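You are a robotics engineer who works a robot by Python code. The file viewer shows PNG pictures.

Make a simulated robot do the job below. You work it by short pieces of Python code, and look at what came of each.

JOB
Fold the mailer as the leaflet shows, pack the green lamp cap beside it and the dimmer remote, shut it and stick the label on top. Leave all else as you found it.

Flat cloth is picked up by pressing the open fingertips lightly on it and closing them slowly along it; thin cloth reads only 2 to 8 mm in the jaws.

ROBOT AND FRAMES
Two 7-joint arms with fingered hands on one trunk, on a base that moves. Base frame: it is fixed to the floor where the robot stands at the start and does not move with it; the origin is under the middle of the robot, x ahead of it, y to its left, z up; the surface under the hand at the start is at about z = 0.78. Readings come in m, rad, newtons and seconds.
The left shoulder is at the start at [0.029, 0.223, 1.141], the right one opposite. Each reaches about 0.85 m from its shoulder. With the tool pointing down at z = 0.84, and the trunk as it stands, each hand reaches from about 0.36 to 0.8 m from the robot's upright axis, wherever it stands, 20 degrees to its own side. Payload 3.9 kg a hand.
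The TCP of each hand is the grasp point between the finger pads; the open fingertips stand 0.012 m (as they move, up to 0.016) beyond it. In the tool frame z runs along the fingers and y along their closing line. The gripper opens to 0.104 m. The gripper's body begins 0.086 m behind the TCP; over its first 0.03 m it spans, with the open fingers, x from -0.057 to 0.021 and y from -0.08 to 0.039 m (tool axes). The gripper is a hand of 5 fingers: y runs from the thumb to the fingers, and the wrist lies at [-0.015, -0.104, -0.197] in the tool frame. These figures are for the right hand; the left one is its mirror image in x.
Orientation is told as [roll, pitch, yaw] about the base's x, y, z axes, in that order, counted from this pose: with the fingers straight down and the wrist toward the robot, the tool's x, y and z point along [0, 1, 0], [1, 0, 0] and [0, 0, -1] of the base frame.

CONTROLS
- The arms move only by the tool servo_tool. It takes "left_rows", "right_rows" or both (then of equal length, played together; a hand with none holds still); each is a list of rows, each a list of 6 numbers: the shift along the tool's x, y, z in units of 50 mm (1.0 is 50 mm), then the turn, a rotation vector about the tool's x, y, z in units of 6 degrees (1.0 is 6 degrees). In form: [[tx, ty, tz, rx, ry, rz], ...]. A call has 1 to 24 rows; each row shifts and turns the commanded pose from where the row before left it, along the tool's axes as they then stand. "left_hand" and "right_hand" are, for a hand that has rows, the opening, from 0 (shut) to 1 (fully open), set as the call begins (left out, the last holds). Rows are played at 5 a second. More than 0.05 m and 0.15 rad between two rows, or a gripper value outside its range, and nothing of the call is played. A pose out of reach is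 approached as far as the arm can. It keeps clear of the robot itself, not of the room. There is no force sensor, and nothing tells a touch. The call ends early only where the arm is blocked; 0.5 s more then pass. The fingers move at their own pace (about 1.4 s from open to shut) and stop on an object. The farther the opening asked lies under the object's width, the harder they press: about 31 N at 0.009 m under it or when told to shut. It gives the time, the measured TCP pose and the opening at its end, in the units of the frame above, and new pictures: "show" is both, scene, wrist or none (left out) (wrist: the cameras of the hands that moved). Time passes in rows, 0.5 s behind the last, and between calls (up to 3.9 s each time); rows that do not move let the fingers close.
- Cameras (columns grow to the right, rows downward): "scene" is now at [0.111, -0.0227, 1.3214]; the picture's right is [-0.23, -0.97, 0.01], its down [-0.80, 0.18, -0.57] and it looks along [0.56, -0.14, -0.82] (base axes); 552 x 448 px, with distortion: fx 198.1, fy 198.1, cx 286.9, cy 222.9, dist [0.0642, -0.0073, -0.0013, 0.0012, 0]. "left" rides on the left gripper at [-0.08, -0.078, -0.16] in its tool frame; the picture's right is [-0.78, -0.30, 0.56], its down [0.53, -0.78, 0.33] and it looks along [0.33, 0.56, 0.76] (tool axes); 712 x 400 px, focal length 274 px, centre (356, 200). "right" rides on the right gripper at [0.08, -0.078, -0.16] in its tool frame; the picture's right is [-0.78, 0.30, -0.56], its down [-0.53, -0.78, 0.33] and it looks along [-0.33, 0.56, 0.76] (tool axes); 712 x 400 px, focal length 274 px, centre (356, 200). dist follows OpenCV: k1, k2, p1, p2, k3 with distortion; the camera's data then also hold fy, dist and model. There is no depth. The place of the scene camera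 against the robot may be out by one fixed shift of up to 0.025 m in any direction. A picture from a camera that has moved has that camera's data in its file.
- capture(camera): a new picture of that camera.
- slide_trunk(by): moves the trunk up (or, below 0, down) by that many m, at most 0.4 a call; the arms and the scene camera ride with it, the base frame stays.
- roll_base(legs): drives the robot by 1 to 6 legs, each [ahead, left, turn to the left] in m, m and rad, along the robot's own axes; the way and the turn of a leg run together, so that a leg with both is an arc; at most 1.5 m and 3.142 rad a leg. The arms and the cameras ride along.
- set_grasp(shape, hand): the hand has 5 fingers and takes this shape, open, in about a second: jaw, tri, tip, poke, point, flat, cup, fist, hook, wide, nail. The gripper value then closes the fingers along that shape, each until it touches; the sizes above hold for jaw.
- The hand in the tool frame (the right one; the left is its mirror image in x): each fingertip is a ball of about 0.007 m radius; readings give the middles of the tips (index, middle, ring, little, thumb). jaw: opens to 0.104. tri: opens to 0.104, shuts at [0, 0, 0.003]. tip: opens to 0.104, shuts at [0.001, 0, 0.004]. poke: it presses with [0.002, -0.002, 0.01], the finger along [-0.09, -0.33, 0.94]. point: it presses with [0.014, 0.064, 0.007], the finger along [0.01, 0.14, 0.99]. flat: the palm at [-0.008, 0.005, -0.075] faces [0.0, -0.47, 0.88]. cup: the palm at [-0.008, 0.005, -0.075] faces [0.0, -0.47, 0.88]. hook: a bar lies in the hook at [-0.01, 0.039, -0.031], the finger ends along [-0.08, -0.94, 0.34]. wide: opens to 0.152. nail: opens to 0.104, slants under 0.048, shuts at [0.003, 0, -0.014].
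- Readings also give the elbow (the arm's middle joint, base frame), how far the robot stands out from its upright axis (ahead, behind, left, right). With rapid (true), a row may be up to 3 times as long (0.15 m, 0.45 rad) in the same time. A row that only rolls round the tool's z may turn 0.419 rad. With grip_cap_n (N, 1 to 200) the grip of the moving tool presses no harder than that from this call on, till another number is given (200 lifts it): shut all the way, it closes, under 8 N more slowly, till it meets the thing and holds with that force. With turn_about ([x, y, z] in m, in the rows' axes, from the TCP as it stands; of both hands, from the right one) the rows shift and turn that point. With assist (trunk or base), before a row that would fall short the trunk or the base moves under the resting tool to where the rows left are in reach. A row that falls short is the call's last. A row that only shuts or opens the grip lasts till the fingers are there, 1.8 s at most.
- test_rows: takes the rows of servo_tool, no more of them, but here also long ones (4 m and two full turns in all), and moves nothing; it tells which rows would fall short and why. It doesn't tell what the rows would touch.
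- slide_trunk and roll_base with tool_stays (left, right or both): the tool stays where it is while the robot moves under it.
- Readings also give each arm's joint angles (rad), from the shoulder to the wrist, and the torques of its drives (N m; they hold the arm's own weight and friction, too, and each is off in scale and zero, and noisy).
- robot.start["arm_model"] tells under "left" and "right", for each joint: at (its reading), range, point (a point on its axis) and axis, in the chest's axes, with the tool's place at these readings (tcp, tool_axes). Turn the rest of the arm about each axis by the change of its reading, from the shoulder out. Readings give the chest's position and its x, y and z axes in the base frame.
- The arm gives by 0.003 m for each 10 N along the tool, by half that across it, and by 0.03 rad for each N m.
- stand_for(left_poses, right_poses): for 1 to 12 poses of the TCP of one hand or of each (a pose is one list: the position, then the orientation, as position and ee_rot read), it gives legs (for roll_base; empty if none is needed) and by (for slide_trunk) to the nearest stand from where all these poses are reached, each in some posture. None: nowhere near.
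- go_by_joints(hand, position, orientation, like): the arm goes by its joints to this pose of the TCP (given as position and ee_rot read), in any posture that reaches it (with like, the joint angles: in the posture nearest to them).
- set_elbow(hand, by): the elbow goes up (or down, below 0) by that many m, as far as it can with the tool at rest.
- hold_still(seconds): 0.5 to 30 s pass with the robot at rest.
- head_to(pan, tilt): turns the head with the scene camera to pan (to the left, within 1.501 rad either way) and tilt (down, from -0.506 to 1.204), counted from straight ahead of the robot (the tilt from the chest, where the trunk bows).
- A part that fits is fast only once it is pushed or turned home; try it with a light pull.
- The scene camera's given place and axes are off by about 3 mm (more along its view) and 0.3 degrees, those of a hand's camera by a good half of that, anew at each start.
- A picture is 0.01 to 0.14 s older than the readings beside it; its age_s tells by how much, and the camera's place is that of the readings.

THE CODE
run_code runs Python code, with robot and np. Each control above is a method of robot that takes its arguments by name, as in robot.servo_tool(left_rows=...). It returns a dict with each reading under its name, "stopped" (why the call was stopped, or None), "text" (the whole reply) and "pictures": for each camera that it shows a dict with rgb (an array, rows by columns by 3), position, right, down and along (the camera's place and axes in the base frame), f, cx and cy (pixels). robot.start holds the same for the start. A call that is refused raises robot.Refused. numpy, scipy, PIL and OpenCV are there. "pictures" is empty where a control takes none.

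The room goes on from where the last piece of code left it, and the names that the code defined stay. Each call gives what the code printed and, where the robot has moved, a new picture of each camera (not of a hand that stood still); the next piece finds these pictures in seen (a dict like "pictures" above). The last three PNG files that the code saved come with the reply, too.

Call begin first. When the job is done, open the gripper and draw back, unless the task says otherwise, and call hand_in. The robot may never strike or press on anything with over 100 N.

Request:
begin()

```text
The code runs in /workdir/runs/start0.
time_s: 0.0
left_position: [0.5289, 0.0867, 0.9324]
left_ee_rot: [0.002, 0.001, 0.0]
left_width: 0.1035
left_shape: jaw
left_fingertips: [[-0.0056, 0.0578, 0.003], [0.0109, 0.0593, 0.0041], [0.0283, 0.0603, 0.0], [0.044, 0.0572, -0.019], [-0.0009, -0.0586, 0.0022]]
left_joint angles: [0.946, 0.281, -0.693, 1.845, 0.377, -1.834, 0.761]
left_joint torques: [14.52, -0.11, 5.29, 3.86, -0.54, 0.73, -0.11]
left_elbow: [0.283, 0.3005, 0.9559]
right_position: [0.3892, -0.2759, 0.9922]
right_ee_rot: [0.001, 0.001, 0.001]
right_width: 0.1037
right_shape: jaw
right_fingertips: [[0.0059, 0.0579, 0.0034], [-0.0107, 0.0586, 0.0037], [-0.0276, 0.0593, -0.0001], [-0.0428, 0.0573, -0.0186], [-0.0005, -0.0587, 0.002]]
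right_joint angles: [-0.209, 2.154, 0.255, 2.393, 1.23, -0.82, 1.306]
right_joint torques: [8.21, 8.23, 5.04, -2.46, -0.54, 0.25, 0.0]
right_elbow: [0.096, -0.4912, 1.3134]
trunk travel left (down, up): [-0.258, 0.133]
robot x, y, heading: [0.0027, 0.0001, -0.002]
stands out: [0.605, 0.39, 0.372, 0.575]
chest position: [-0.0109, -0.0017, 1.1438]
chest axes: [[0.9978, 0.0001, -0.0661], [0.0, 1.0, 0.0011], [0.0661, -0.0011, 0.9978]]
head pan, tilt: [-0.234, 0.894]
at 0 s; pictures: scene, right, left
```

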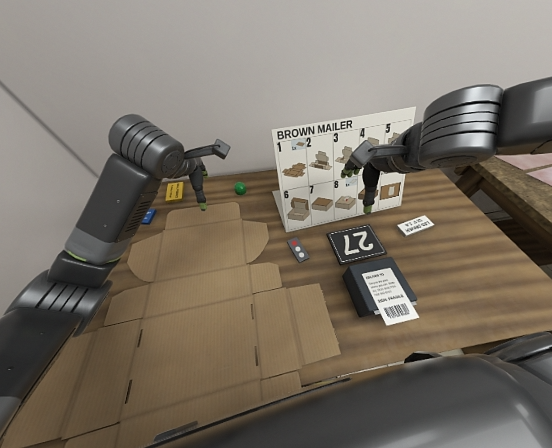

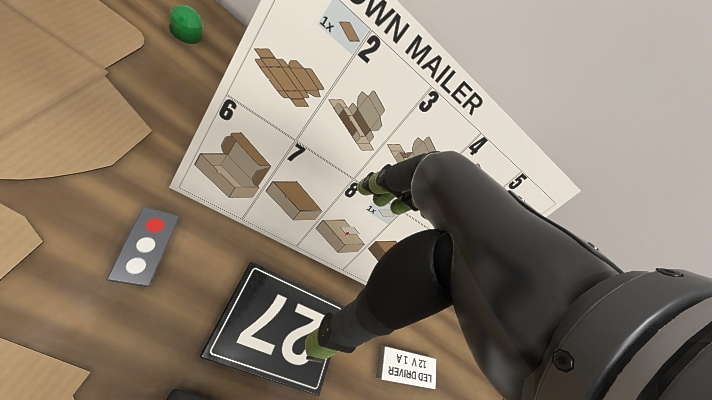

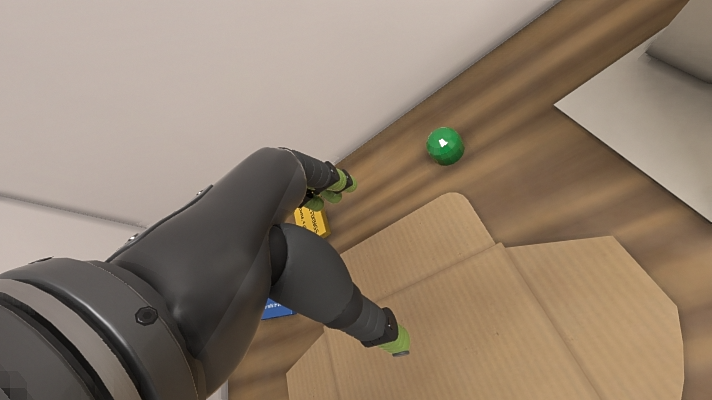

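```python
import numpy as np, cv2, os, json
from PIL import Image
print(robot.start.keys())
print(robot.start['pictures'].keys())
for k,p in robot.start['pictures'].items():
    print(k,{kk:(vv if kk!='rgb' else vv.shape) for kk,vv in p.items()})
print(robot.start['arm_model'])
def up(p,name,s=2,box=None):
    im=p['rgb'] if isinstance(p,dict) else p
    if box is not None: im=im[box[1]:box[3],box[0]:box[2]]
    Image.fromarray(np.ascontiguousarray(im)).resize((int(im.shape[1]*s),int(im.shape[0]*s)),Image.LANCZOS).save(name)
up(robot.start['pictures']['scene'],'s.png',2.5)
up(robot.start['pictures']['right'],'r.png',3,(150,0,600,320))
print([m for m in dir(robot) if not m.startswith('_')])
```

```text
dict_keys(['stopped', 'text', 'time_s', 'left_position', 'left_ee_rot', 'left_width', 'left_shape', 'left_fingertips', 'left_joint angles', 'left_joint torques', 'left_elbow', 'right_position', 'right_ee_rot', 'right_width', 'right_shape', 'right_fingertips', 'right_joint angles', 'right_joint torques', 'right_elbow', 'trunk travel left (down, up)', 'robot x, y, heading', 'stands out', 'chest position', 'chest axes', 'head pan, tilt', 'pictures', 'arm_model'])
dict_keys(['scene', 'right', 'left'])
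scene {'position': array([ 0.111 , -0.0227,  1.3214]), 'right': array([-0.2308, -0.9729,  0.0142]), 'down': array([-0.7979,  0.1809, -0.575 ]), 'along': array([ 0.5569, -0.1441, -0.818 ]), 'f': 198.1, 'cx': 286.9, 'cy': 222.9, 'fy': 198.1, 'dist': array([ 0.0642, -0.0073, -0.0013,  0.0012,  0.    ]), 'model': 'radial', 'age_s': 0.039, 'rgb': (448, 552, 3)}
right {'position': array([ 0.3131, -0.1952,  1.1514]), 'right': array([ 0.2972, -0.7772,  0.5545]), 'down': array([-0.7774, -0.5342, -0.3321]), 'along': array([ 0.5543, -0.3323, -0.763 ]), 'f': 274.2, 'cx': 356.0, 'cy': 200.0, 'age_s': 0.031, 'rgb': (400, 712, 3)}
left {'position': array([0.451 , 0.008 , 1.0936]), 'right': array([-0.2968, -0.7754, -0.5574]), 'down': array([-0.7777,  0.535 , -0.3301]), 'along': array([ 0.5541,  0.3355, -0.7619]), 'f': 274.2, 'cx': 356.0, 'cy': 200.0, 'age_s': 0.046, 'rgb': (400, 712, 3)}
{'left': {'at': [0.94597, 0.28065, -0.6929, 1.84551, 0.37751, -1.83399, 0.76114], 'range': [[-1.15192, 2.96706], [-0.40143, 2.56563], [-2.56563, 2.56563], [0.03491, 2.51327], [-2.86234, 2.86234], [-2.00713, 2.00713], [-3.00197, 3.00197]], 'point': [[0.039, 0.1548, 0.0004], [0.039, 0.2243, 0.0003], [0.1157, 0.2515, -0.0549], [0.3063, 0.3026, -0.1733], [0.3593, 0.2402, -0.1179], [0.4333, 0.1034, 0.0167], [0.4692, 0.1034, -0.025]], 'axis': [[-0.0001, -1.0, 0.0011], [0.5843, 0.0009, 0.8115], [-0.7798, -0.2763, 0.5618], [-0.2003, -0.74, -0.6421], [-0.3594, 0.6652, -0.6545], [-0.5222, -0.7247, -0.4497], [-0.6532, 0.0008, 0.7572]], 'slides': [False, False, False, False, False, False, False], 'tcp': [0.5505, 0.0882, -0.1733], 'tool_axes': [[-0.0001, 1.0, -0.0012], [0.9978, 0.0002, 0.066], [0.066, -0.0012, -0.9978]]}, 'right': {'at': [-0.21014, 2.15391, 0.25482, 2.3925, 1.23011, -0.82048, 1.30586], 'range': [[-1.15192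, 2.96706], [-0.40143, 2.56563], [-2.56563, 2.56563], [0.03491, 2.51327], [-2.86234, 2.86234], [-2.00713, 2.00713], [-3.00197, 3.00197]], 'point': [[0.039, -0.1523, 0.0007], [0.039, -0.2218, 0.0008], [0.0502, -0.3038, 0.0538], [0.0962, -0.4923, 0.1777], [0.1695, -0.4334, 0.1471], [0.2909, -0.2883, 0.0665], [0.3269, -0.2884, 0.0249]], 'axis': [[-0.0001, -1.0, 0.0011], [-0.9782, 0.0003, 0.2078], [0.1143, -0.8342, 0.5395], [-0.0786, 0.5338, 0.842], [0.5907, 0.7053, -0.392], [0.7306, -0.2613, 0.6308], [0.6533, -0.0011, -0.7571]], 'slides': [False, False, False, False, False, False, False], 'tcp': [0.4082, -0.2736, -0.1234], 'tool_axes': [[0.0003, 1.0, -0.0012], [0.9978, -0.0002, 0.0661], [0.0661, -0.0012, -0.9978]]}}
['Refused', 'start']
at 0 s; pictures: s.png, r.png
```

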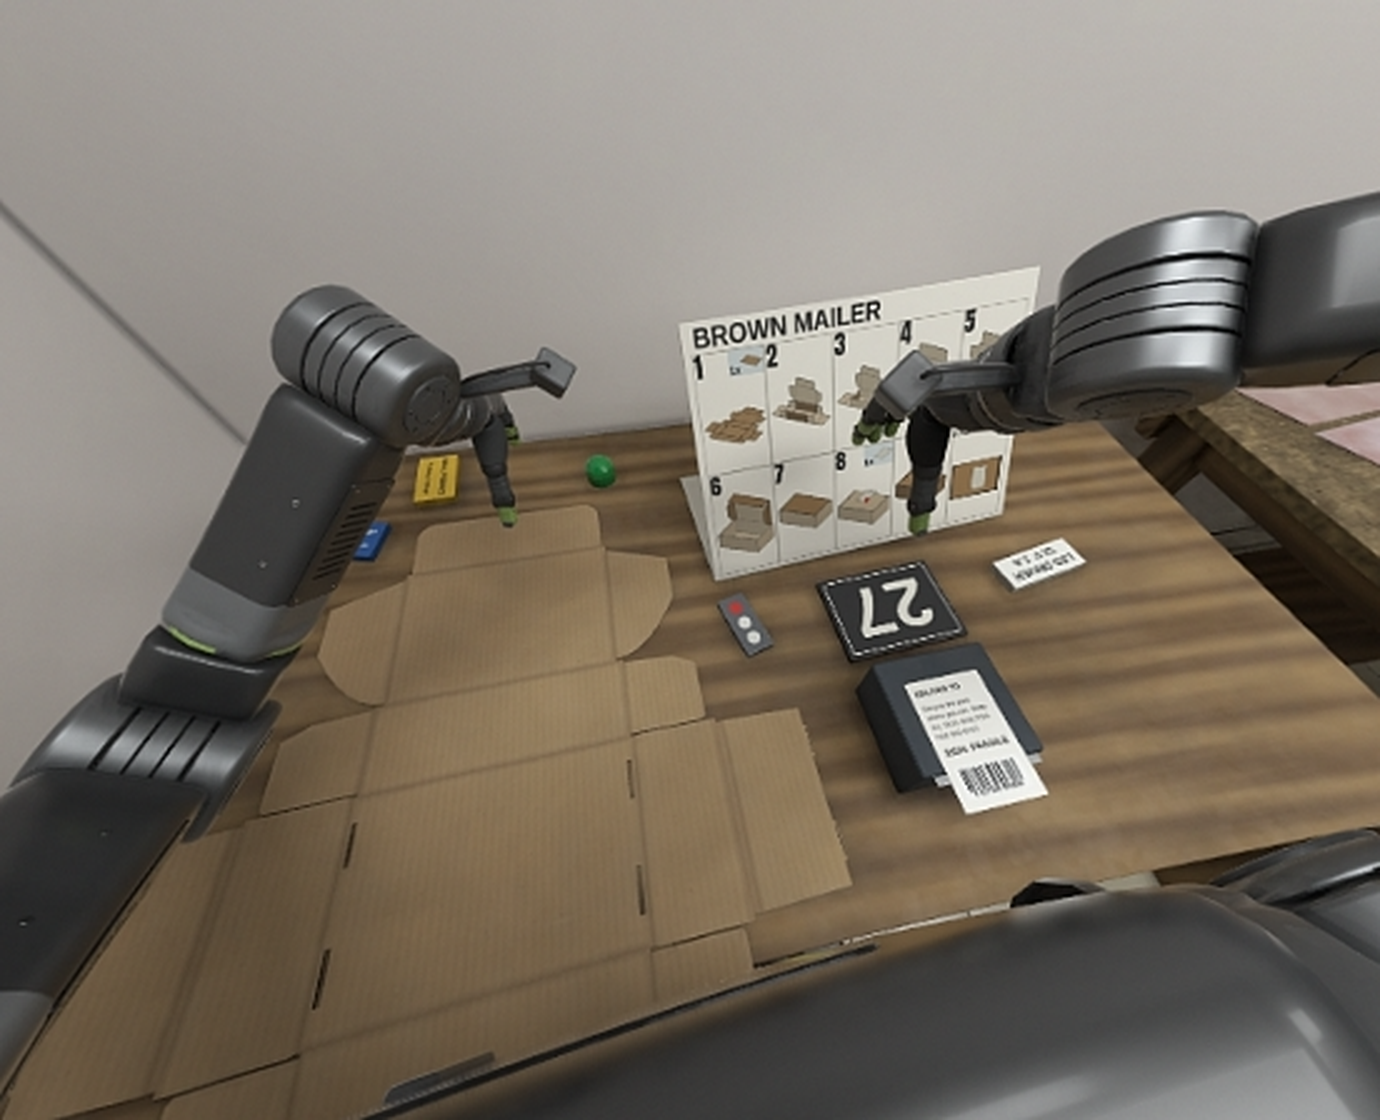

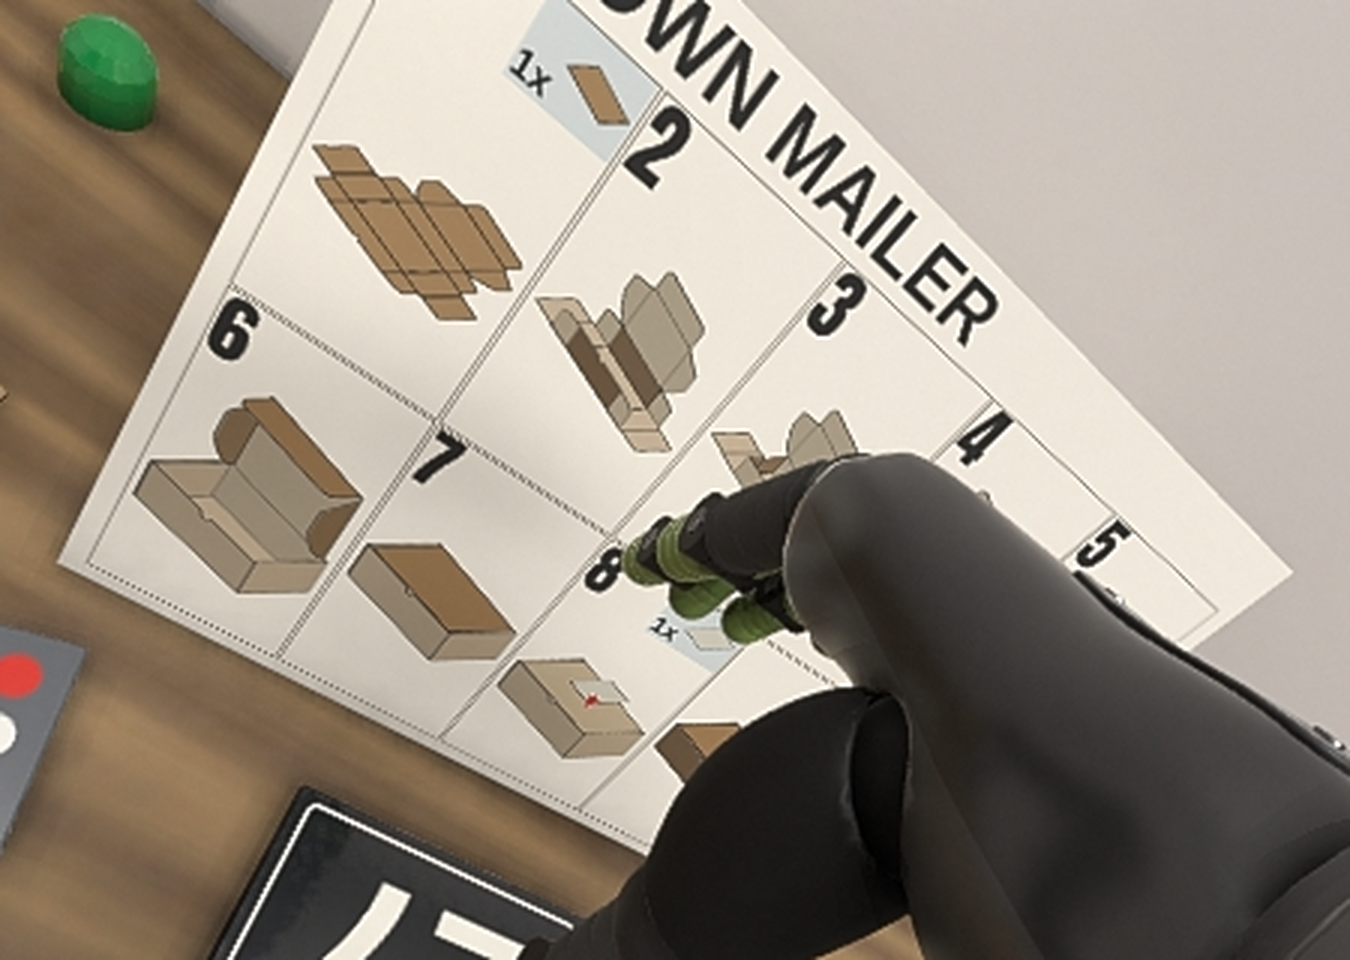

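```python
lib = r'''
import numpy as np, cv2
from PIL import Image, ImageDraw
from scipy.spatial.transform import Rotation as Rot, Slerp
np.set_printoptions(precision=4,suppress=True,linewidth=160)
R0=np.array([[0,1,0],[1,0,0],[0,0,-1.]]).T
def R_of(rpy): return Rot.from_euler('xyz',rpy).as_matrix()@R0
def rpy_of(R): return Rot.from_matrix(R@R0.T).as_euler('xyz')
def Rx(d): return Rot.from_euler('x',d,degrees=True).as_matrix()
def Ry(d): return Rot.from_euler('y',d,degrees=True).as_matrix()
def Rz(d): return Rot.from_euler('z',d,degrees=True).as_matrix()
def A(*a): return np.array(a,float)
def unit(v):
    v=np.array(v,float); return v/np.linalg.norm(v)
def camK(p):
    return np.array([[p['f'],0,p['cx']],[0,p.get('fy',p['f']),p['cy']],[0,0,1.]]), np.array(p.get('dist',np.zeros(5)),float)
def camR(p):
    M=np.array([p['right'],p['down'],p['along']],float)
    u,s,vt=np.linalg.svd(M); return u@vt
def proj(p,X):
    X=np.atleast_2d(np.array(X,float)); c=(X-p['position'])@camR(p).T
    K,d=camK(p); z=np.where(c[:,2]>1e-4,c[:,2],np.nan)
    x=c[:,0]/z; y=c[:,1]/z; r2=x*x+y*y
    rad=1+d[0]*r2+d[1]*r2**2+d[4]*r2**3
    rad=np.where(r2>5,np.nan,rad)
    xd=x*rad+2*d[2]*x*y+d[3]*(r2+2*x*x); yd=y*rad+d[2]*(r2+2*y*y)+2*d[3]*x*y
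    return np.stack([K[0,0]*xd+K[0,2],K[1,1]*yd+K[1,2]],1)
def ray(p,uv):
    K,d=camK(p)
    n=cv2.undistortPointsIter(np.array(uv,float).reshape(-1,1,2),K,d,None,None,(3,50,1e-9)).reshape(-1,2)
    v=np.c_[n,np.ones(len(n))]@camR(p)
    return v/np.linalg.norm(v,axis=1,keepdims=True)
def onz(p,uv,z):
    v=ray(p,uv); t=(z-p['position'][2])/v[:,2]
    return p['position']+v*t[:,None]
def onplane(p,uv,p0,n):
    v=ray(p,uv); t=((np.array(p0)-p['position'])@n)/(v@n)
    return p['position']+v*t[:,None]
def tri(obs):
    M=np.zeros((3,3)); b=np.zeros(3); L=[]
    for p,uv in obs:
        v=ray(p,[uv])[0]; P=np.eye(3)-np.outer(v,v); M+=P; b+=P@p['position']; L.append((P,p['position']))
    X=np.linalg.solve(M,b)
    return X,[round(float(np.linalg.norm(P@(X-c))),4) for P,c in L]
def up(p,name,s=2,box=None,grid=0):
    im=p['rgb'] if isinstance(p,dict) else p
    if box is None: box=(0,0,im.shape[1],im.shape[0])
    im=im[box[1]:box[3],box[0]:box[2]]
    I=Image.fromarray(np.ascontiguousarray(im)).resize((int(im.shape[1]*s),int(im.shape[0]*s)),Image.LANCZOS)
    if grid:
        D=ImageDraw.Draw(I,'RGBA')
        for u in range((box[0]//grid+1)*grid,box[2],grid):
            x=(u-box[0]+.5)*s; D.line([x,0,x,I.size[1]],fill=(0,255,255,70)); D.text((x+2,2),str(u),fill=(255,0,0,255))
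        for v in range((box[1]//grid+1)*grid,box[3],grid):
            y=(v-box[1]+.5)*s; D.line([0,y,I.size[0],y],fill=(0,255,255,70)); D.text((2,y+2),str(v),fill=(255,0,0,255))
    if name: I.save(name)
    return I
def warp(p,o,eu,ev,nu,nv):
    U,V=np.meshgrid(np.arange(nu),np.arange(nv))
    X=np.array(o)+U.reshape(-1,1)*np.array(eu)+V.reshape(-1,1)*np.array(ev)
    uv=np.nan_to_num(proj(p,X),nan=-10).astype(np.float32).reshape(nv,nu,2)
    return cv2.remap(np.ascontiguousarray(p['rgb']),uv[...,0],uv[...,1],cv2.INTER_CUBIC)
def top(p,name,z,xr,yr,res=0.001,grid=0.05):
    nu=int((yr[1]-yr[0])/res); nv=int((xr[1]-xr[0])/res)
    im=warp(p,(xr[1],yr[1],z),(0,-res,0),(-res,0,0),nu,nv)
    I=Image.fromarray(im); D=ImageDraw.Draw(I,'RGBA')
    if grid:
        for y in np.arange(np.ceil(yr[0]/grid)*grid,yr[1],grid):
            u=(yr[1]-y)/res; D.line([u,0,u,nv],fill=(0,255,255,70)); D.text((u+2,2),'%.2f'%y,fill=(255,255,0,255))
        for x in np.arange(np.ceil(xr[0]/grid)*grid,xr[1],grid):
            v=(xr[1]-x)/res; D.line([0,v,nu,v],fill=(0,255,255,70)); D.text((2,v+2),'%.2f'%x,fill=(255,255,0,255))
    if name: I.save(name)
    return I
'''
open('lib.py','w').write(lib); exec(lib)
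P0=robot.start['pictures']
top(P0['scene'],'t.png',0.78,(0.05,0.95),(-0.6,0.55),0.001)
print(robot.start['text'])
```

```text
time_s: 0.0
left_position: [0.5289, 0.0867, 0.9324]
left_ee_rot: [0.002, 0.001, 0.0]
left_width: 0.1035
left_shape: jaw
left_fingertips: [[-0.0056, 0.0578, 0.003], [0.0109, 0.0593, 0.0041], [0.0283, 0.0603, 0.0], [0.044, 0.0572, -0.019], [-0.0009, -0.0586, 0.0022]]
left_joint angles: [0.946, 0.281, -0.693, 1.845, 0.377, -1.834, 0.761]
left_joint torques: [14.52, -0.11, 5.29, 3.86, -0.54, 0.73, -0.11]
left_elbow: [0.283, 0.3005, 0.9559]
right_position: [0.3892, -0.2759, 0.9922]
right_ee_rot: [0.001, 0.001, 0.001]
right_width: 0.1037
right_shape: jaw
right_fingertips: [[0.0059, 0.0579, 0.0034], [-0.0107, 0.0586, 0.0037], [-0.0276, 0.0593, -0.0001], [-0.0428, 0.0573, -0.0186], [-0.0005, -0.0587, 0.002]]
right_joint angles: [-0.209, 2.154, 0.255, 2.393, 1.23, -0.82, 1.306]
right_joint torques: [8.21, 8.23, 5.04, -2.46, -0.54, 0.25, 0.0]
right_elbow: [0.096, -0.4912, 1.3134]
trunk travel left (down, up): [-0.258, 0.133]
robot x, y, heading: [0.0027, 0.0001, -0.002]
stands out: [0.605, 0.39, 0.372, 0.575]
chest position: [-0.0109, -0.0017, 1.1438]
chest axes: [[0.9978, 0.0001, -0.0661], [0.0, 1.0, 0.0011], [0.0661, -0.0011, 0.9978]]
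head pan, tilt: [-0.234, 0.894]
at 0 s; pictures: t.png
```

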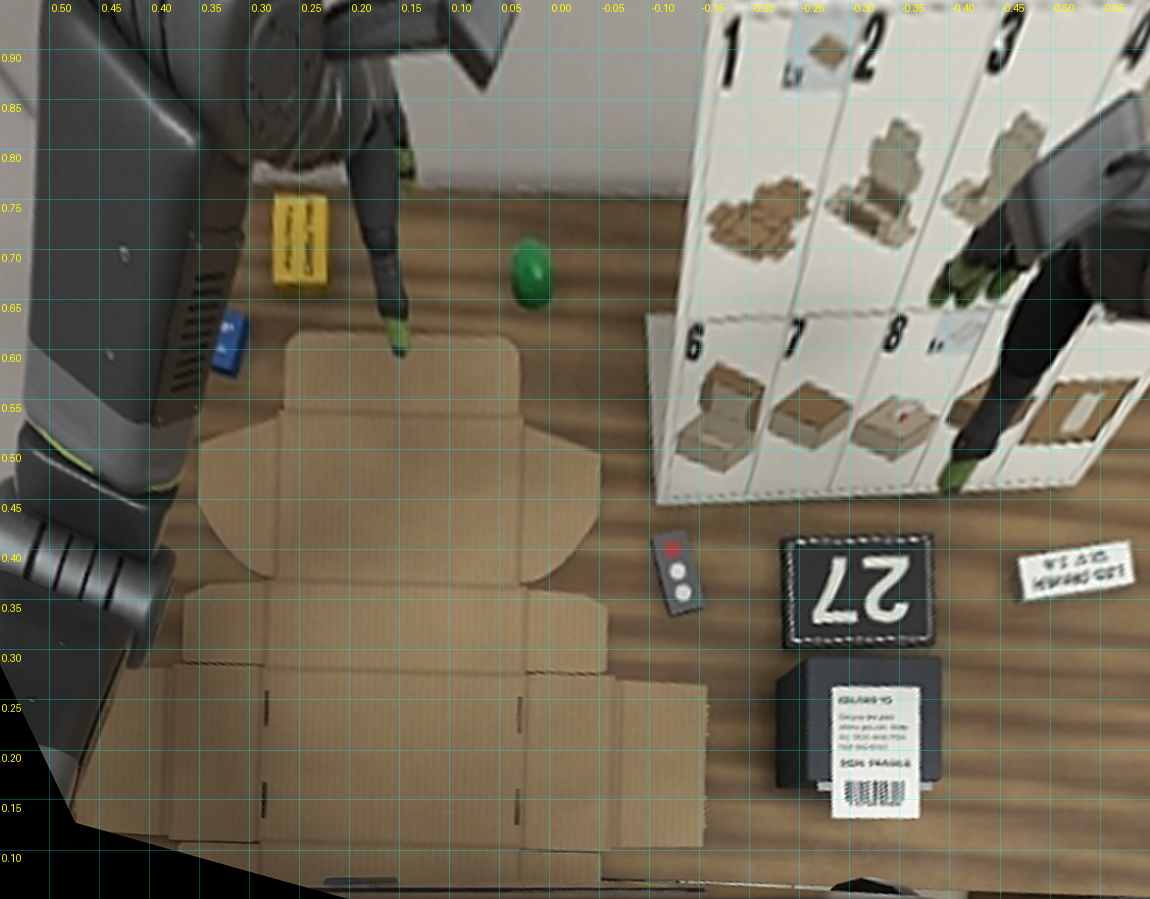

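```python
print(tri([(P0['scene'],(242,218.5)),(P0['left'],(501,243))]))
print(tri([(P0['scene'],(240,188)),(P0['left'],(445,146)),(P0['right'],(186,24))]))
print(tri([(P0['scene'],(294,243)),(P0['right'],(155,225))]))
print(tri([(P0['scene'],(286.5,231.5)),(P0['right'],(170,187))]))
print(tri([(P0['scene'],(272,195)),(P0['left'],(554,104))]))
print(tri([(P0['scene'],(266.5,222.5)),(P0['left'],(613,236)),(P0['right'],(151,131))]))
top(P0['left'],'t1.png',0.78,(0.3,0.95),(-0.3,0.55),0.001)
top(P0['right'],'t2.png',0.78,(0.1,0.85),(-0.7,0.2),0.001)
```

```text
(array([0.5258, 0.0177, 0.7879]), [0.0072, 0.0072])
(array([0.6657, 0.0075, 0.7879]), [0.0094, 0.0072, 0.0025])
(array([ 0.4045, -0.1293,  0.7614]), [0.0065, 0.0065])
(array([ 0.4536, -0.1149,  0.7601]), [0.0056, 0.0056])
(array([ 0.6194, -0.1013,  0.7878]), [0.0122, 0.0122])
(array([ 0.4924, -0.0614,  0.7828]), [0.0097, 0.0057, 0.0045])
at 0 s; pictures: t1.png, t2.png
```

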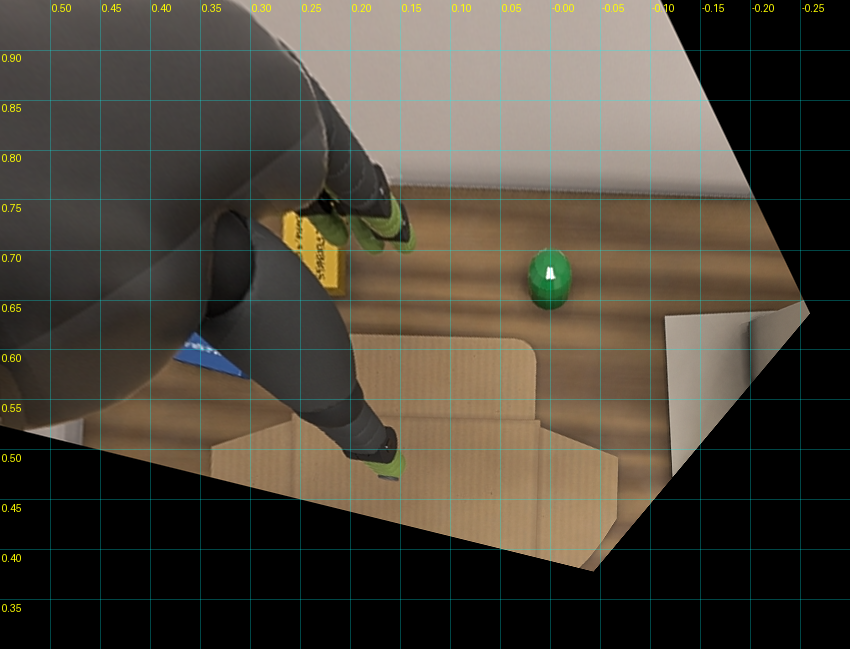

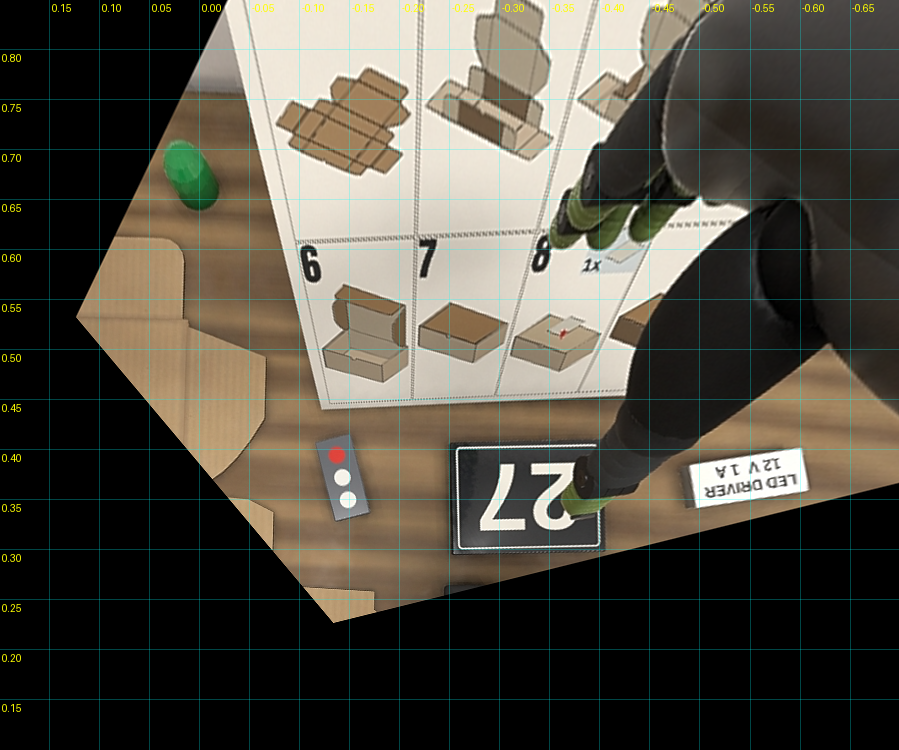

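```python
lib2 = r'''
S=dict(robot.start) if 'S' not in globals() else S
CMD={} if 'CMD' not in globals() else CMD
def upd(r):
    for k,v in r.items():
        if k!='pictures': S[k]=v
    return r
def pose(h): return np.array(S[h+'_position'],float),R_of(S[h+'_ee_rot'])
def sync(h=None):
    for k in ([h] if h else ['left','right']): CMD[k]=pose(k)
def call(name,**k):
    r=upd(getattr(robot,name)(**k))
    if r.get('stopped'): print('STOPPED',name,r['stopped'])
    return r
def st(hs=('left','right')):
    for h in ([hs] if isinstance(hs,str) else hs):
        p,R=pose(h)
        print(h,'p',p,'rpy',np.degrees(S[h+'_ee_rot']).round(1),'w',S[h+'_width'],S[h+'_shape'],'q',np.round(S[h+'_joint angles'],2),'elb',np.round(S[h+'_elbow'],3))
    print('t',S['time_s'],'base',S['robot x, y, heading'],'chest',S['chest position'])
def interp(a,b,n):
    (p0,Ra),(p1,Rb)=a,b
    rv=Rot.from_matrix(Ra.T@Rb).as_rotvec()
    return [(p0+(p1-p0)*i/n,Ra@Rot.from_rotvec(rv*i/n).as_matrix()) for i in range(1,n+1)]
def nsteps(a,b,v,w):
    d=np.linalg.norm(b[0]-a[0]); an=np.linalg.norm(Rot.from_matrix(a[1].T@b[1]).as_rotvec())
    return max(1,int(np.ceil(max(d/v,an/w)-1e-6)))
def torows(start,ps):
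    rows=[]; p,R=start
    for q,Q in ps:
        rows.append([float(x) for x in np.r_[R.T@(q-p)/0.05,Rot.from_matrix(R.T@Q).as_rotvec()/np.radians(6)]]); p,R=q,Q
    return rows
def fill(start,wps):
    out=[]; R=start[1]
    for w in wps:
        if isinstance(w,tuple) and len(w)==2:
            R=w[1] if w[1] is not None else R; out.append((np.array(w[0],float),R))
        else: out.append((np.array(w,float),R))
    return out
def dense(L=None,R=None,v=0.03,w=0.12,start=None):
    W={h:x for h,x in (('left',L),('right',R)) if x is not None}
    cur={h:(start[h] if start else CMD[h]) for h in W}
    W={h:fill(cur[h],W[h]) for h in W}
    n=max(len(x) for x in W.values())
    for h in W: W[h]=W[h]+[W[h][-1]]*(n-len(W[h]))
    D={h:[] for h in W}
    for i in range(n):
        k=max(nsteps(cur[h],W[h][i],v,w) for h in W)
        for h in W:
            D[h]+=interp(cur[h],W[h][i],k); cur[h]=W[h][i]
    return D
def mv(L=None,R=None,v=0.03,w=0.12,lh=None,rh=None,show=None,quiet=False,**kw):
    D=dense(L,R,v,w); n=len(list(D.values())[0]); r=None
    for i in range(0,n,24):
        a=dict(kw)
        for h in D: a[h+'_rows']=torows(CMD[h],D[h][i:i+24])
        if i==0:
            if lh is not None: a['left_hand']=float(lh)
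            if rh is not None: a['right_hand']=float(rh)
        if show and i+24>=n: a['show']=show
        r=call('servo_tool',**a)
        for h in D: CMD[h]=D[h][i:i+24][-1]
        if r.get('stopped'):
            print(r['text'][:600])
            for h in D: sync(h)
            break
    for h in D:
        p,Q=pose(h); e=p-D[h][-1][0]; ea=np.degrees(Rot.from_matrix(Q@D[h][-1][1].T).as_rotvec())
        if not quiet or np.linalg.norm(e)>0.004: print(h,'at',p,'err mm',(e*1000).round(1),'deg',ea.round(1),'w',S[h+'_width'])
    return r
def cap(c): 
    r=call('capture',camera=c); return r['pictures'][c]
'''
open('lib2.py','w').write(lib2); exec(lib2); sync()
ims=[]
for pan,tilt in [(1.45,0.7),(-1.45,0.7),(0.0,1.2)]:
    r=call('head_to',pan=pan,tilt=tilt); ims.append(r['pictures']['scene'])
up(np.hstack([i['rgb'] for i in ims]),'a.png',1.1)
st()
```

```text
left p [0.5289 0.0868 0.9325] rpy [0.1 0.1 0. ] w 0.1035 jaw q [ 0.95  0.28 -0.69  1.84  0.38 -1.83  0.76] elb [0.284 0.301 0.95 ]
right p [ 0.3892 -0.2758  0.992 ] rpy [0.1 0.2 0.1] w 0.1037 jaw q [-0.21  2.15  0.26  2.39  1.23 -0.82  1.31] elb [ 0.096 -0.491  1.313]
t 7.0 base [0.0027, 0.0001, -0.002] chest [-0.0109, -0.0017, 1.1438]
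at 7 s; pictures: scene, a.png
```

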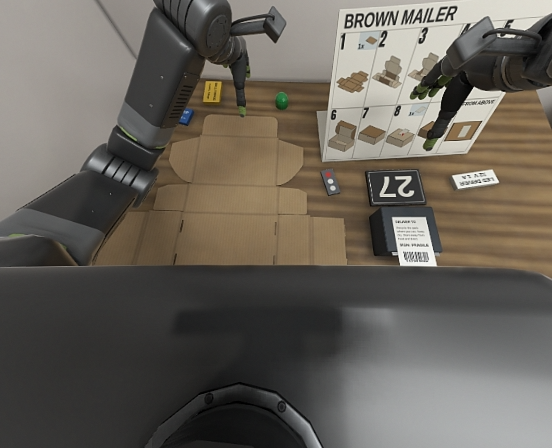

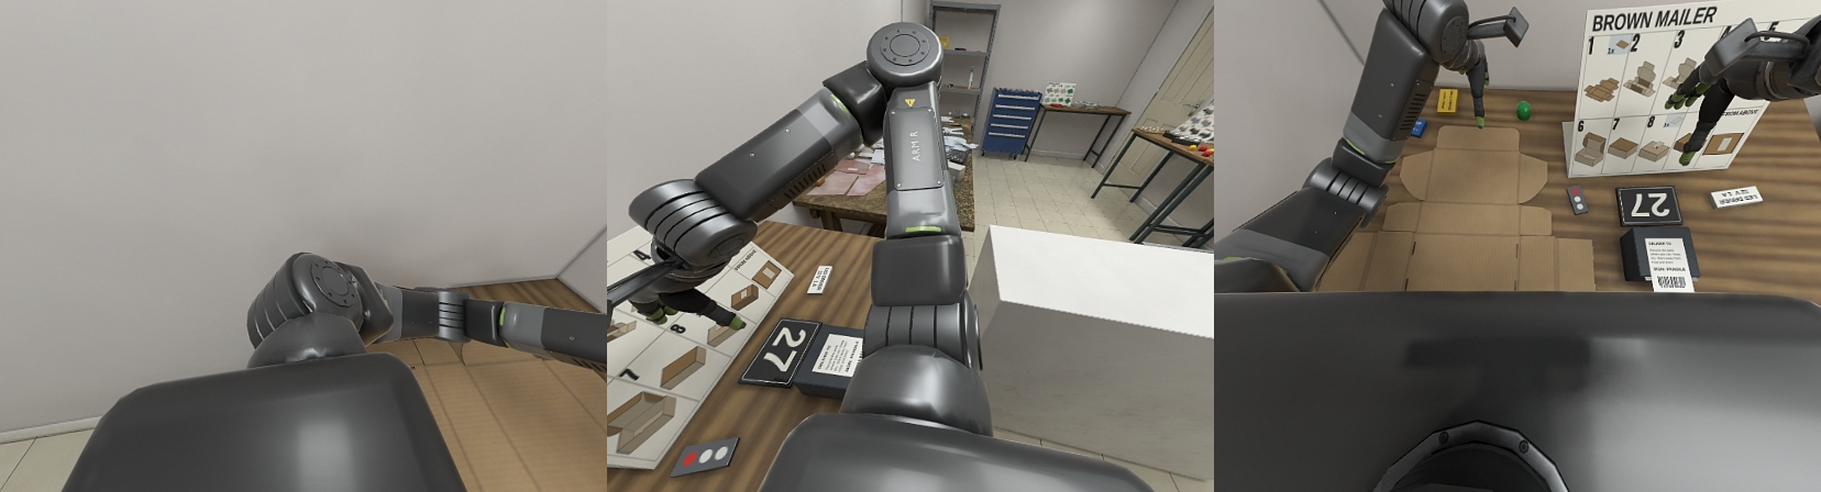

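```python
up(ims[0],'a.png',2,grid=50); up(ims[1],'b.png',2,grid=50)
print(onz(ims[0],[(5,400),(70,391)],0.0))
print(onz(ims[0],[(505,254),(550,285),(400,262)],0.78))
print(onz(ims[1],[(440,405),(545,435),(380,392)],0.0))
for z in (0.8,0.9,1.0): print(onz(ims[1],[(350,206),(355,274),(550,315),(550,236)],z))
```

```text
[[-1.4839  0.5531  0.    ]
 [-1.1691  0.5339  0.    ]]
[[0.7545 0.4685 0.78  ]
 [0.7639 0.3547 0.78  ]
 [0.4283 0.4872 0.78  ]]
[[-0.796  -0.4168  0.    ]
 [-1.2368 -0.3899  0.    ]
 [-0.5057 -0.4181  0.    ]]
[[-0.2088 -0.923   0.8   ]
 [-0.177  -0.5258  0.8   ]
 [-0.7027 -0.487   0.8   ]
 [-0.9988 -0.8664  0.8   ]]
[[-0.1639 -0.7729  0.9   ]
 [-0.138  -0.4486  0.9   ]
 [-0.5673 -0.4169  0.9   ]
 [-0.809  -0.7267  0.9   ]]
[[-0.1191 -0.6228  1.    ]
 [-0.099  -0.3714  1.    ]
 [-0.4318 -0.3468  1.    ]
 [-0.6193 -0.587   1.    ]]
at 7 s; pictures: a.png, b.png
```

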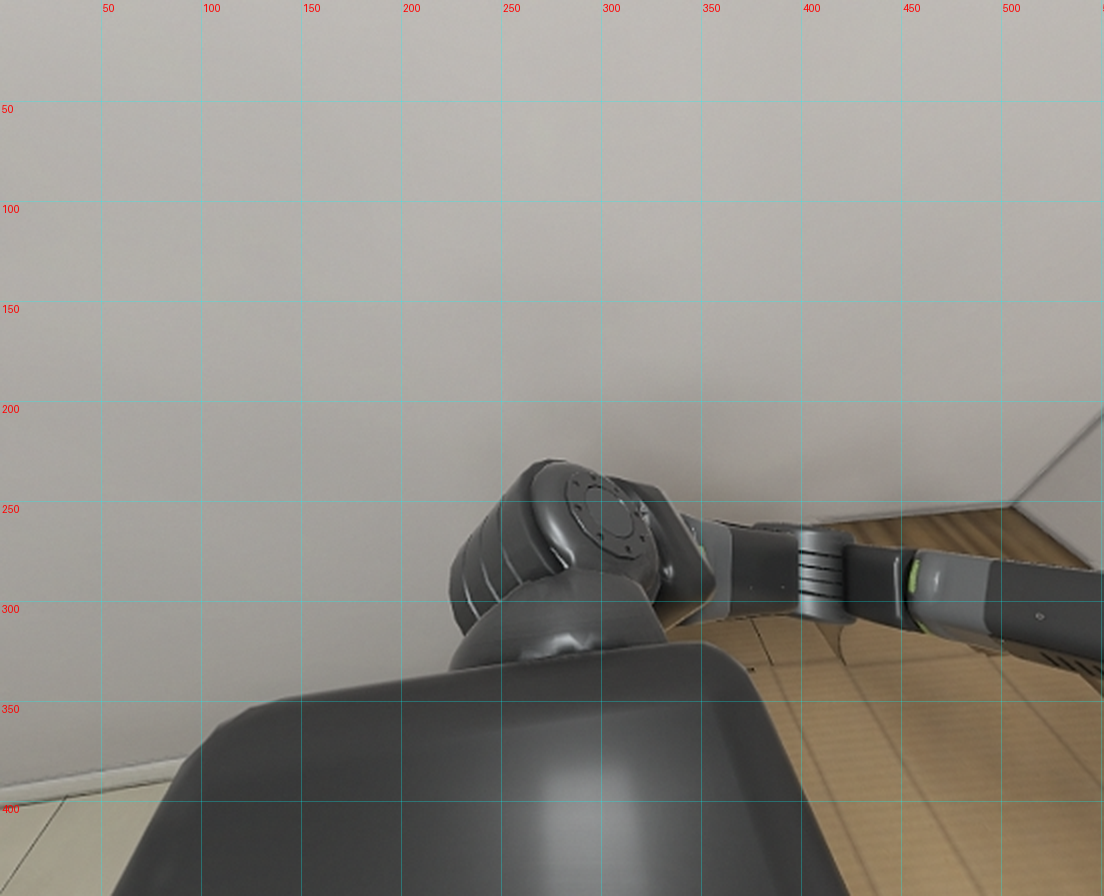

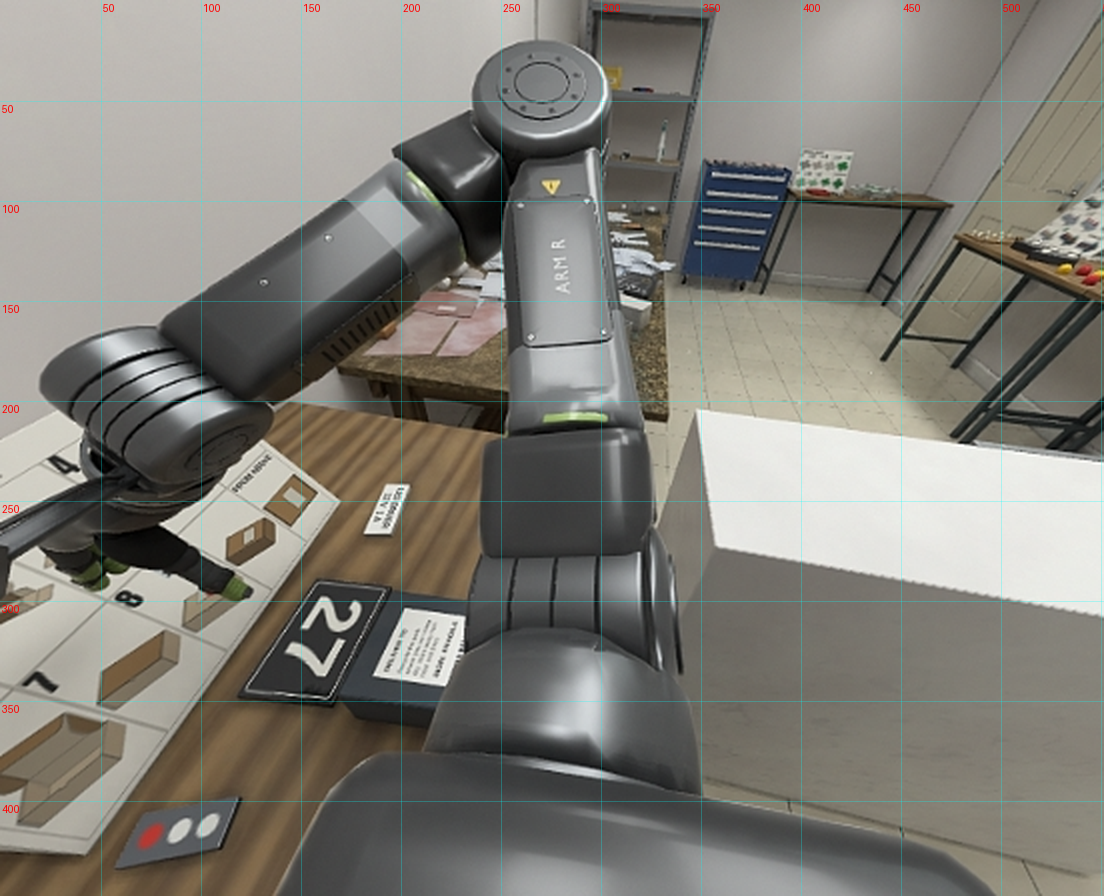

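```python
call('head_to',pan=0.0,tilt=0.9)
r=call('roll_base',legs=[[-0.28,0,0]]); sync(); st()
sc=r['pictures']['scene']
up(sc,'a.png',2.5)
top(sc,'t.png',0.78,(-0.1,0.85),(-0.6,0.55),0.001)
```

```text
left p [0.2485 0.0859 0.9323] rpy [0.1 0.2 0. ] w 0.1035 jaw q [ 0.95  0.28 -0.69  1.84  0.38 -1.83  0.76] elb [0.002 0.299 0.951]
right p [ 0.1101 -0.2762  0.9902] rpy [0.2 0.2 0. ] w 0.1037 jaw q [-0.21  2.15  0.26  2.39  1.23 -0.82  1.31] elb [-0.182 -0.495  1.314]
t 10.4 base [-0.2784, 0.0036, 0.001] chest [-0.2881, -0.0006, 1.1424]
at 10 s; pictures: scene, right, left, a.png, t.png
```

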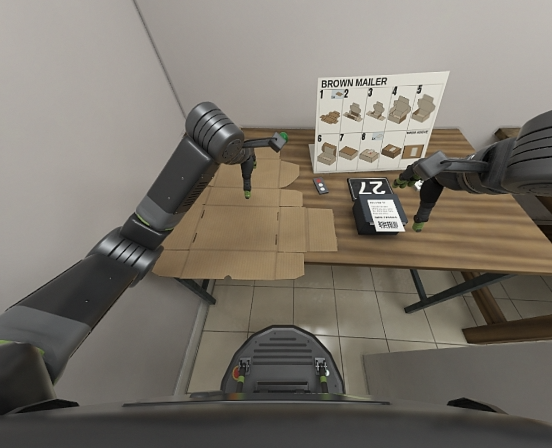

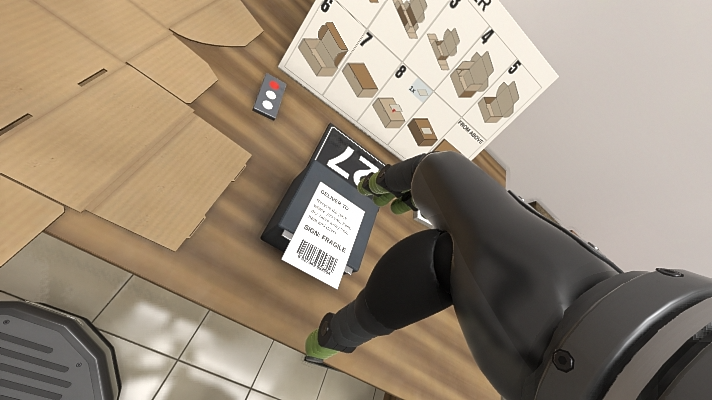

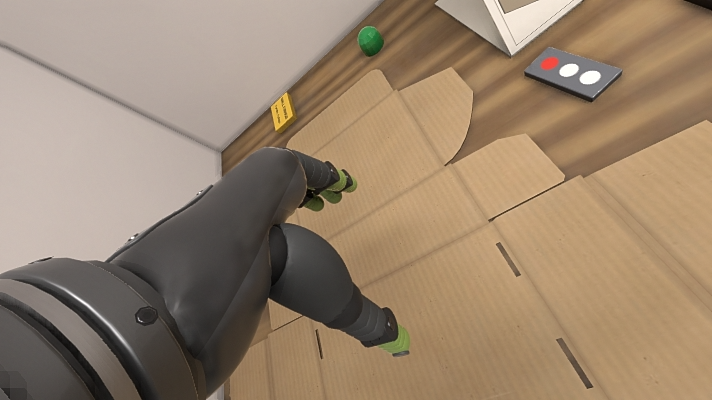

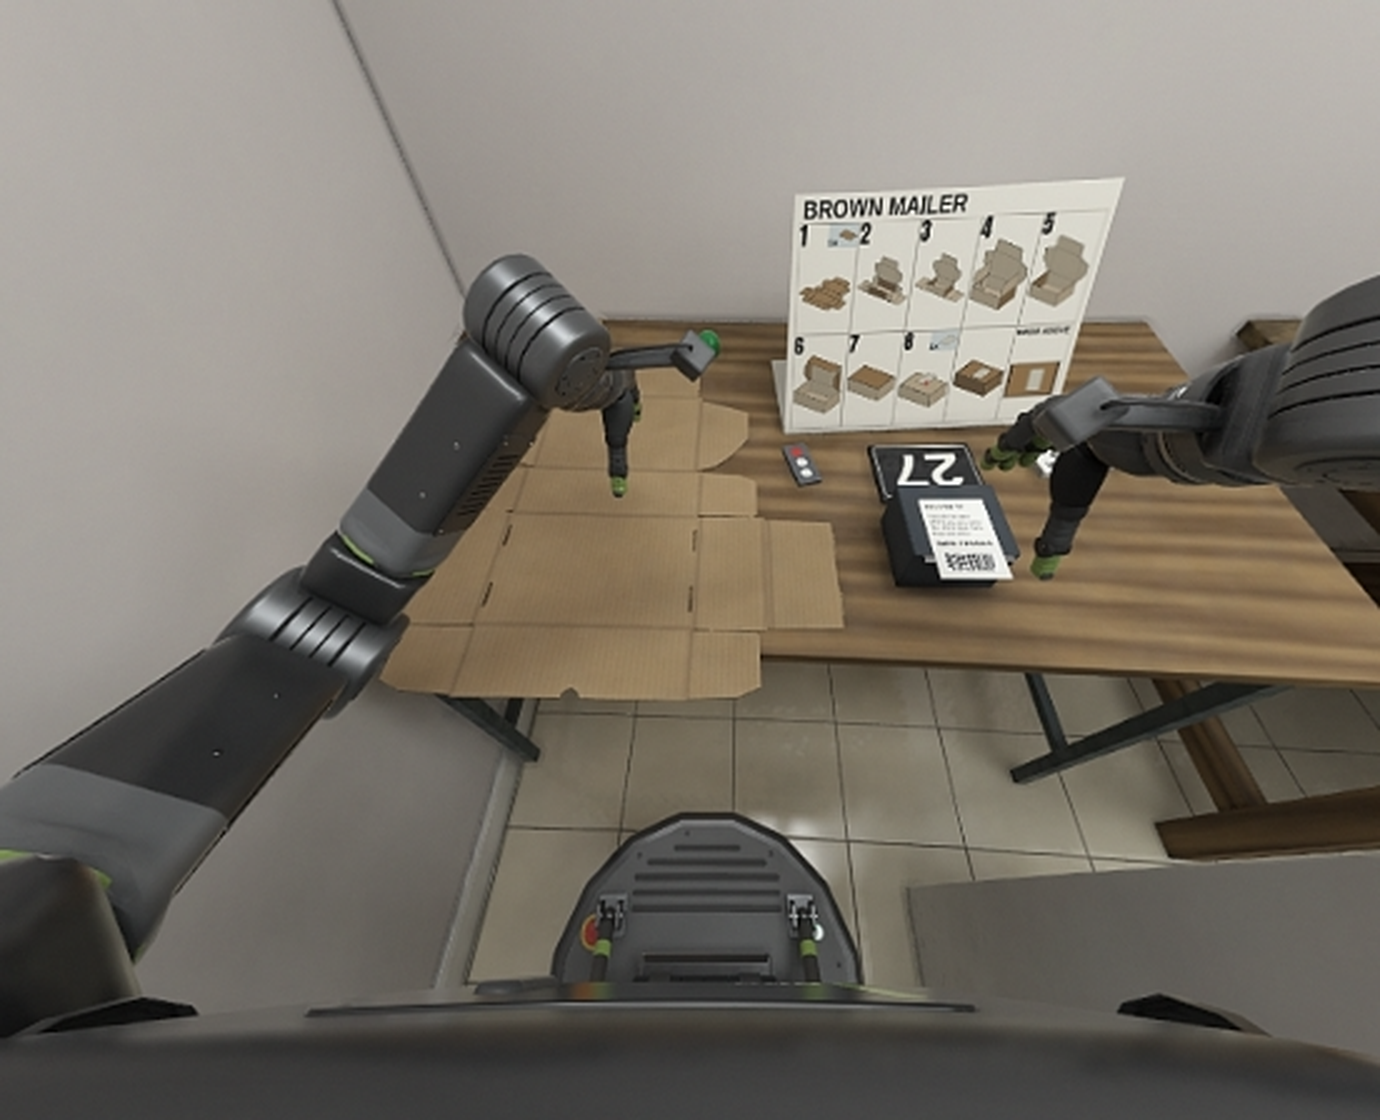

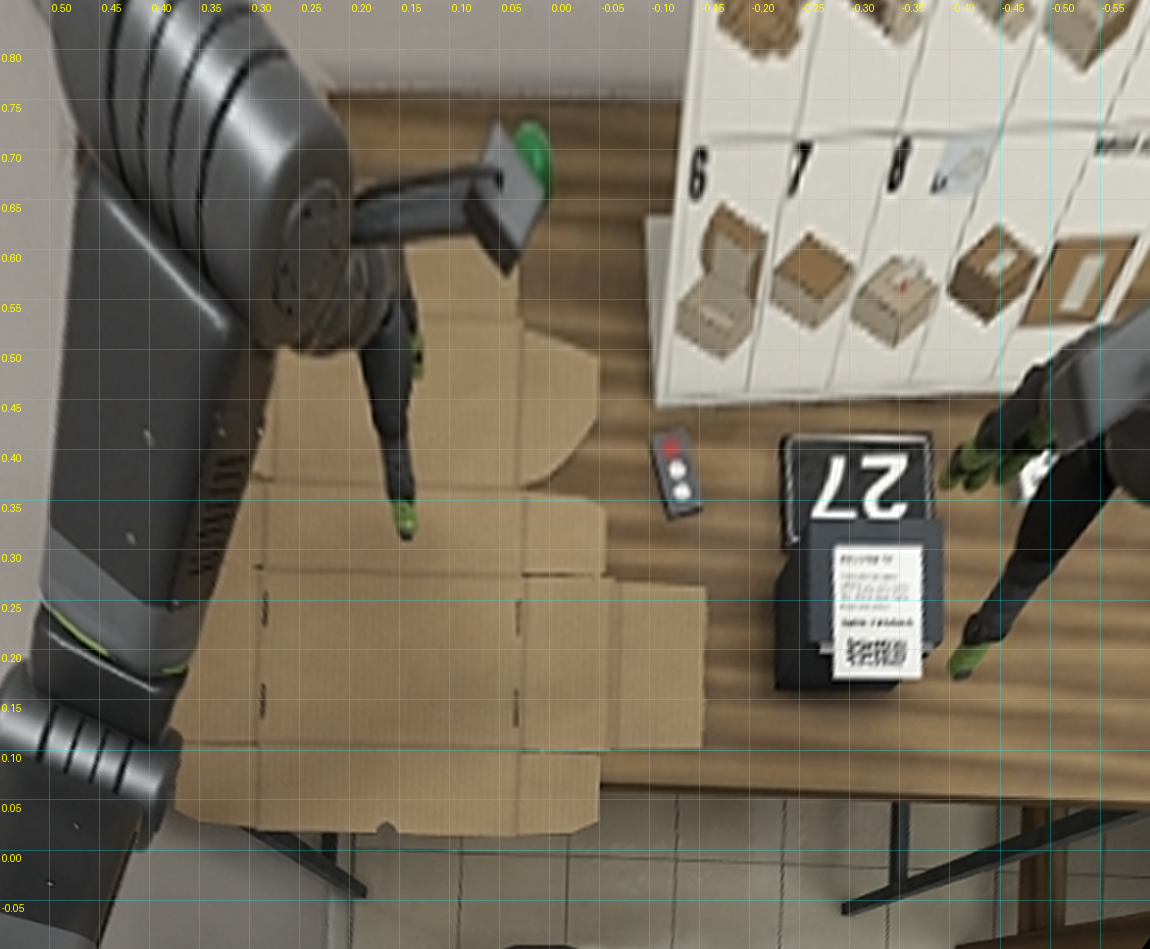

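```python
P1=dict(seen)
print(tri([(P0['right'],(170,187)),(P1['right'],(278,66))]))
print(tri([(P0['right'],(581,191)),(P1['right'],(558,76))]))
Rd=R_of([0,0,0])
LF=[]
for p in [(0.33,-0.38,1.0),(0.33,-0.52,1.0),(0.34,-0.62,0.98)]:
    r=mv(R=[(A(*p),Rd)],show='wrist'); LF.append(r['pictures']['right'])
up(np.vstack([l['rgb'] for l in LF]),'a.png',1.3)
```

```text
(array([ 0.4395, -0.1241,  0.7869]), [0.0004, 0.0004])
(array([ 0.6063, -0.5342,  1.0455]), [0.0001, 0.0001])
right at [ 0.3268 -0.3784  1.0047] err mm [-3.2  1.6  4.7] deg [ 0.2  0.1 -0. ] w 0.1039
right at [ 0.3296 -0.518   1.0034] err mm [-0.4  2.   3.4] deg [-0.2 -0.2  0.1] w 0.1039
right at [ 0.3332 -0.6019  0.9891] err mm [-6.8 18.1  9.1] deg [-0.1 -0.1  0.1] w 0.1039
at 17 s; pictures: scene, right, a.png
```

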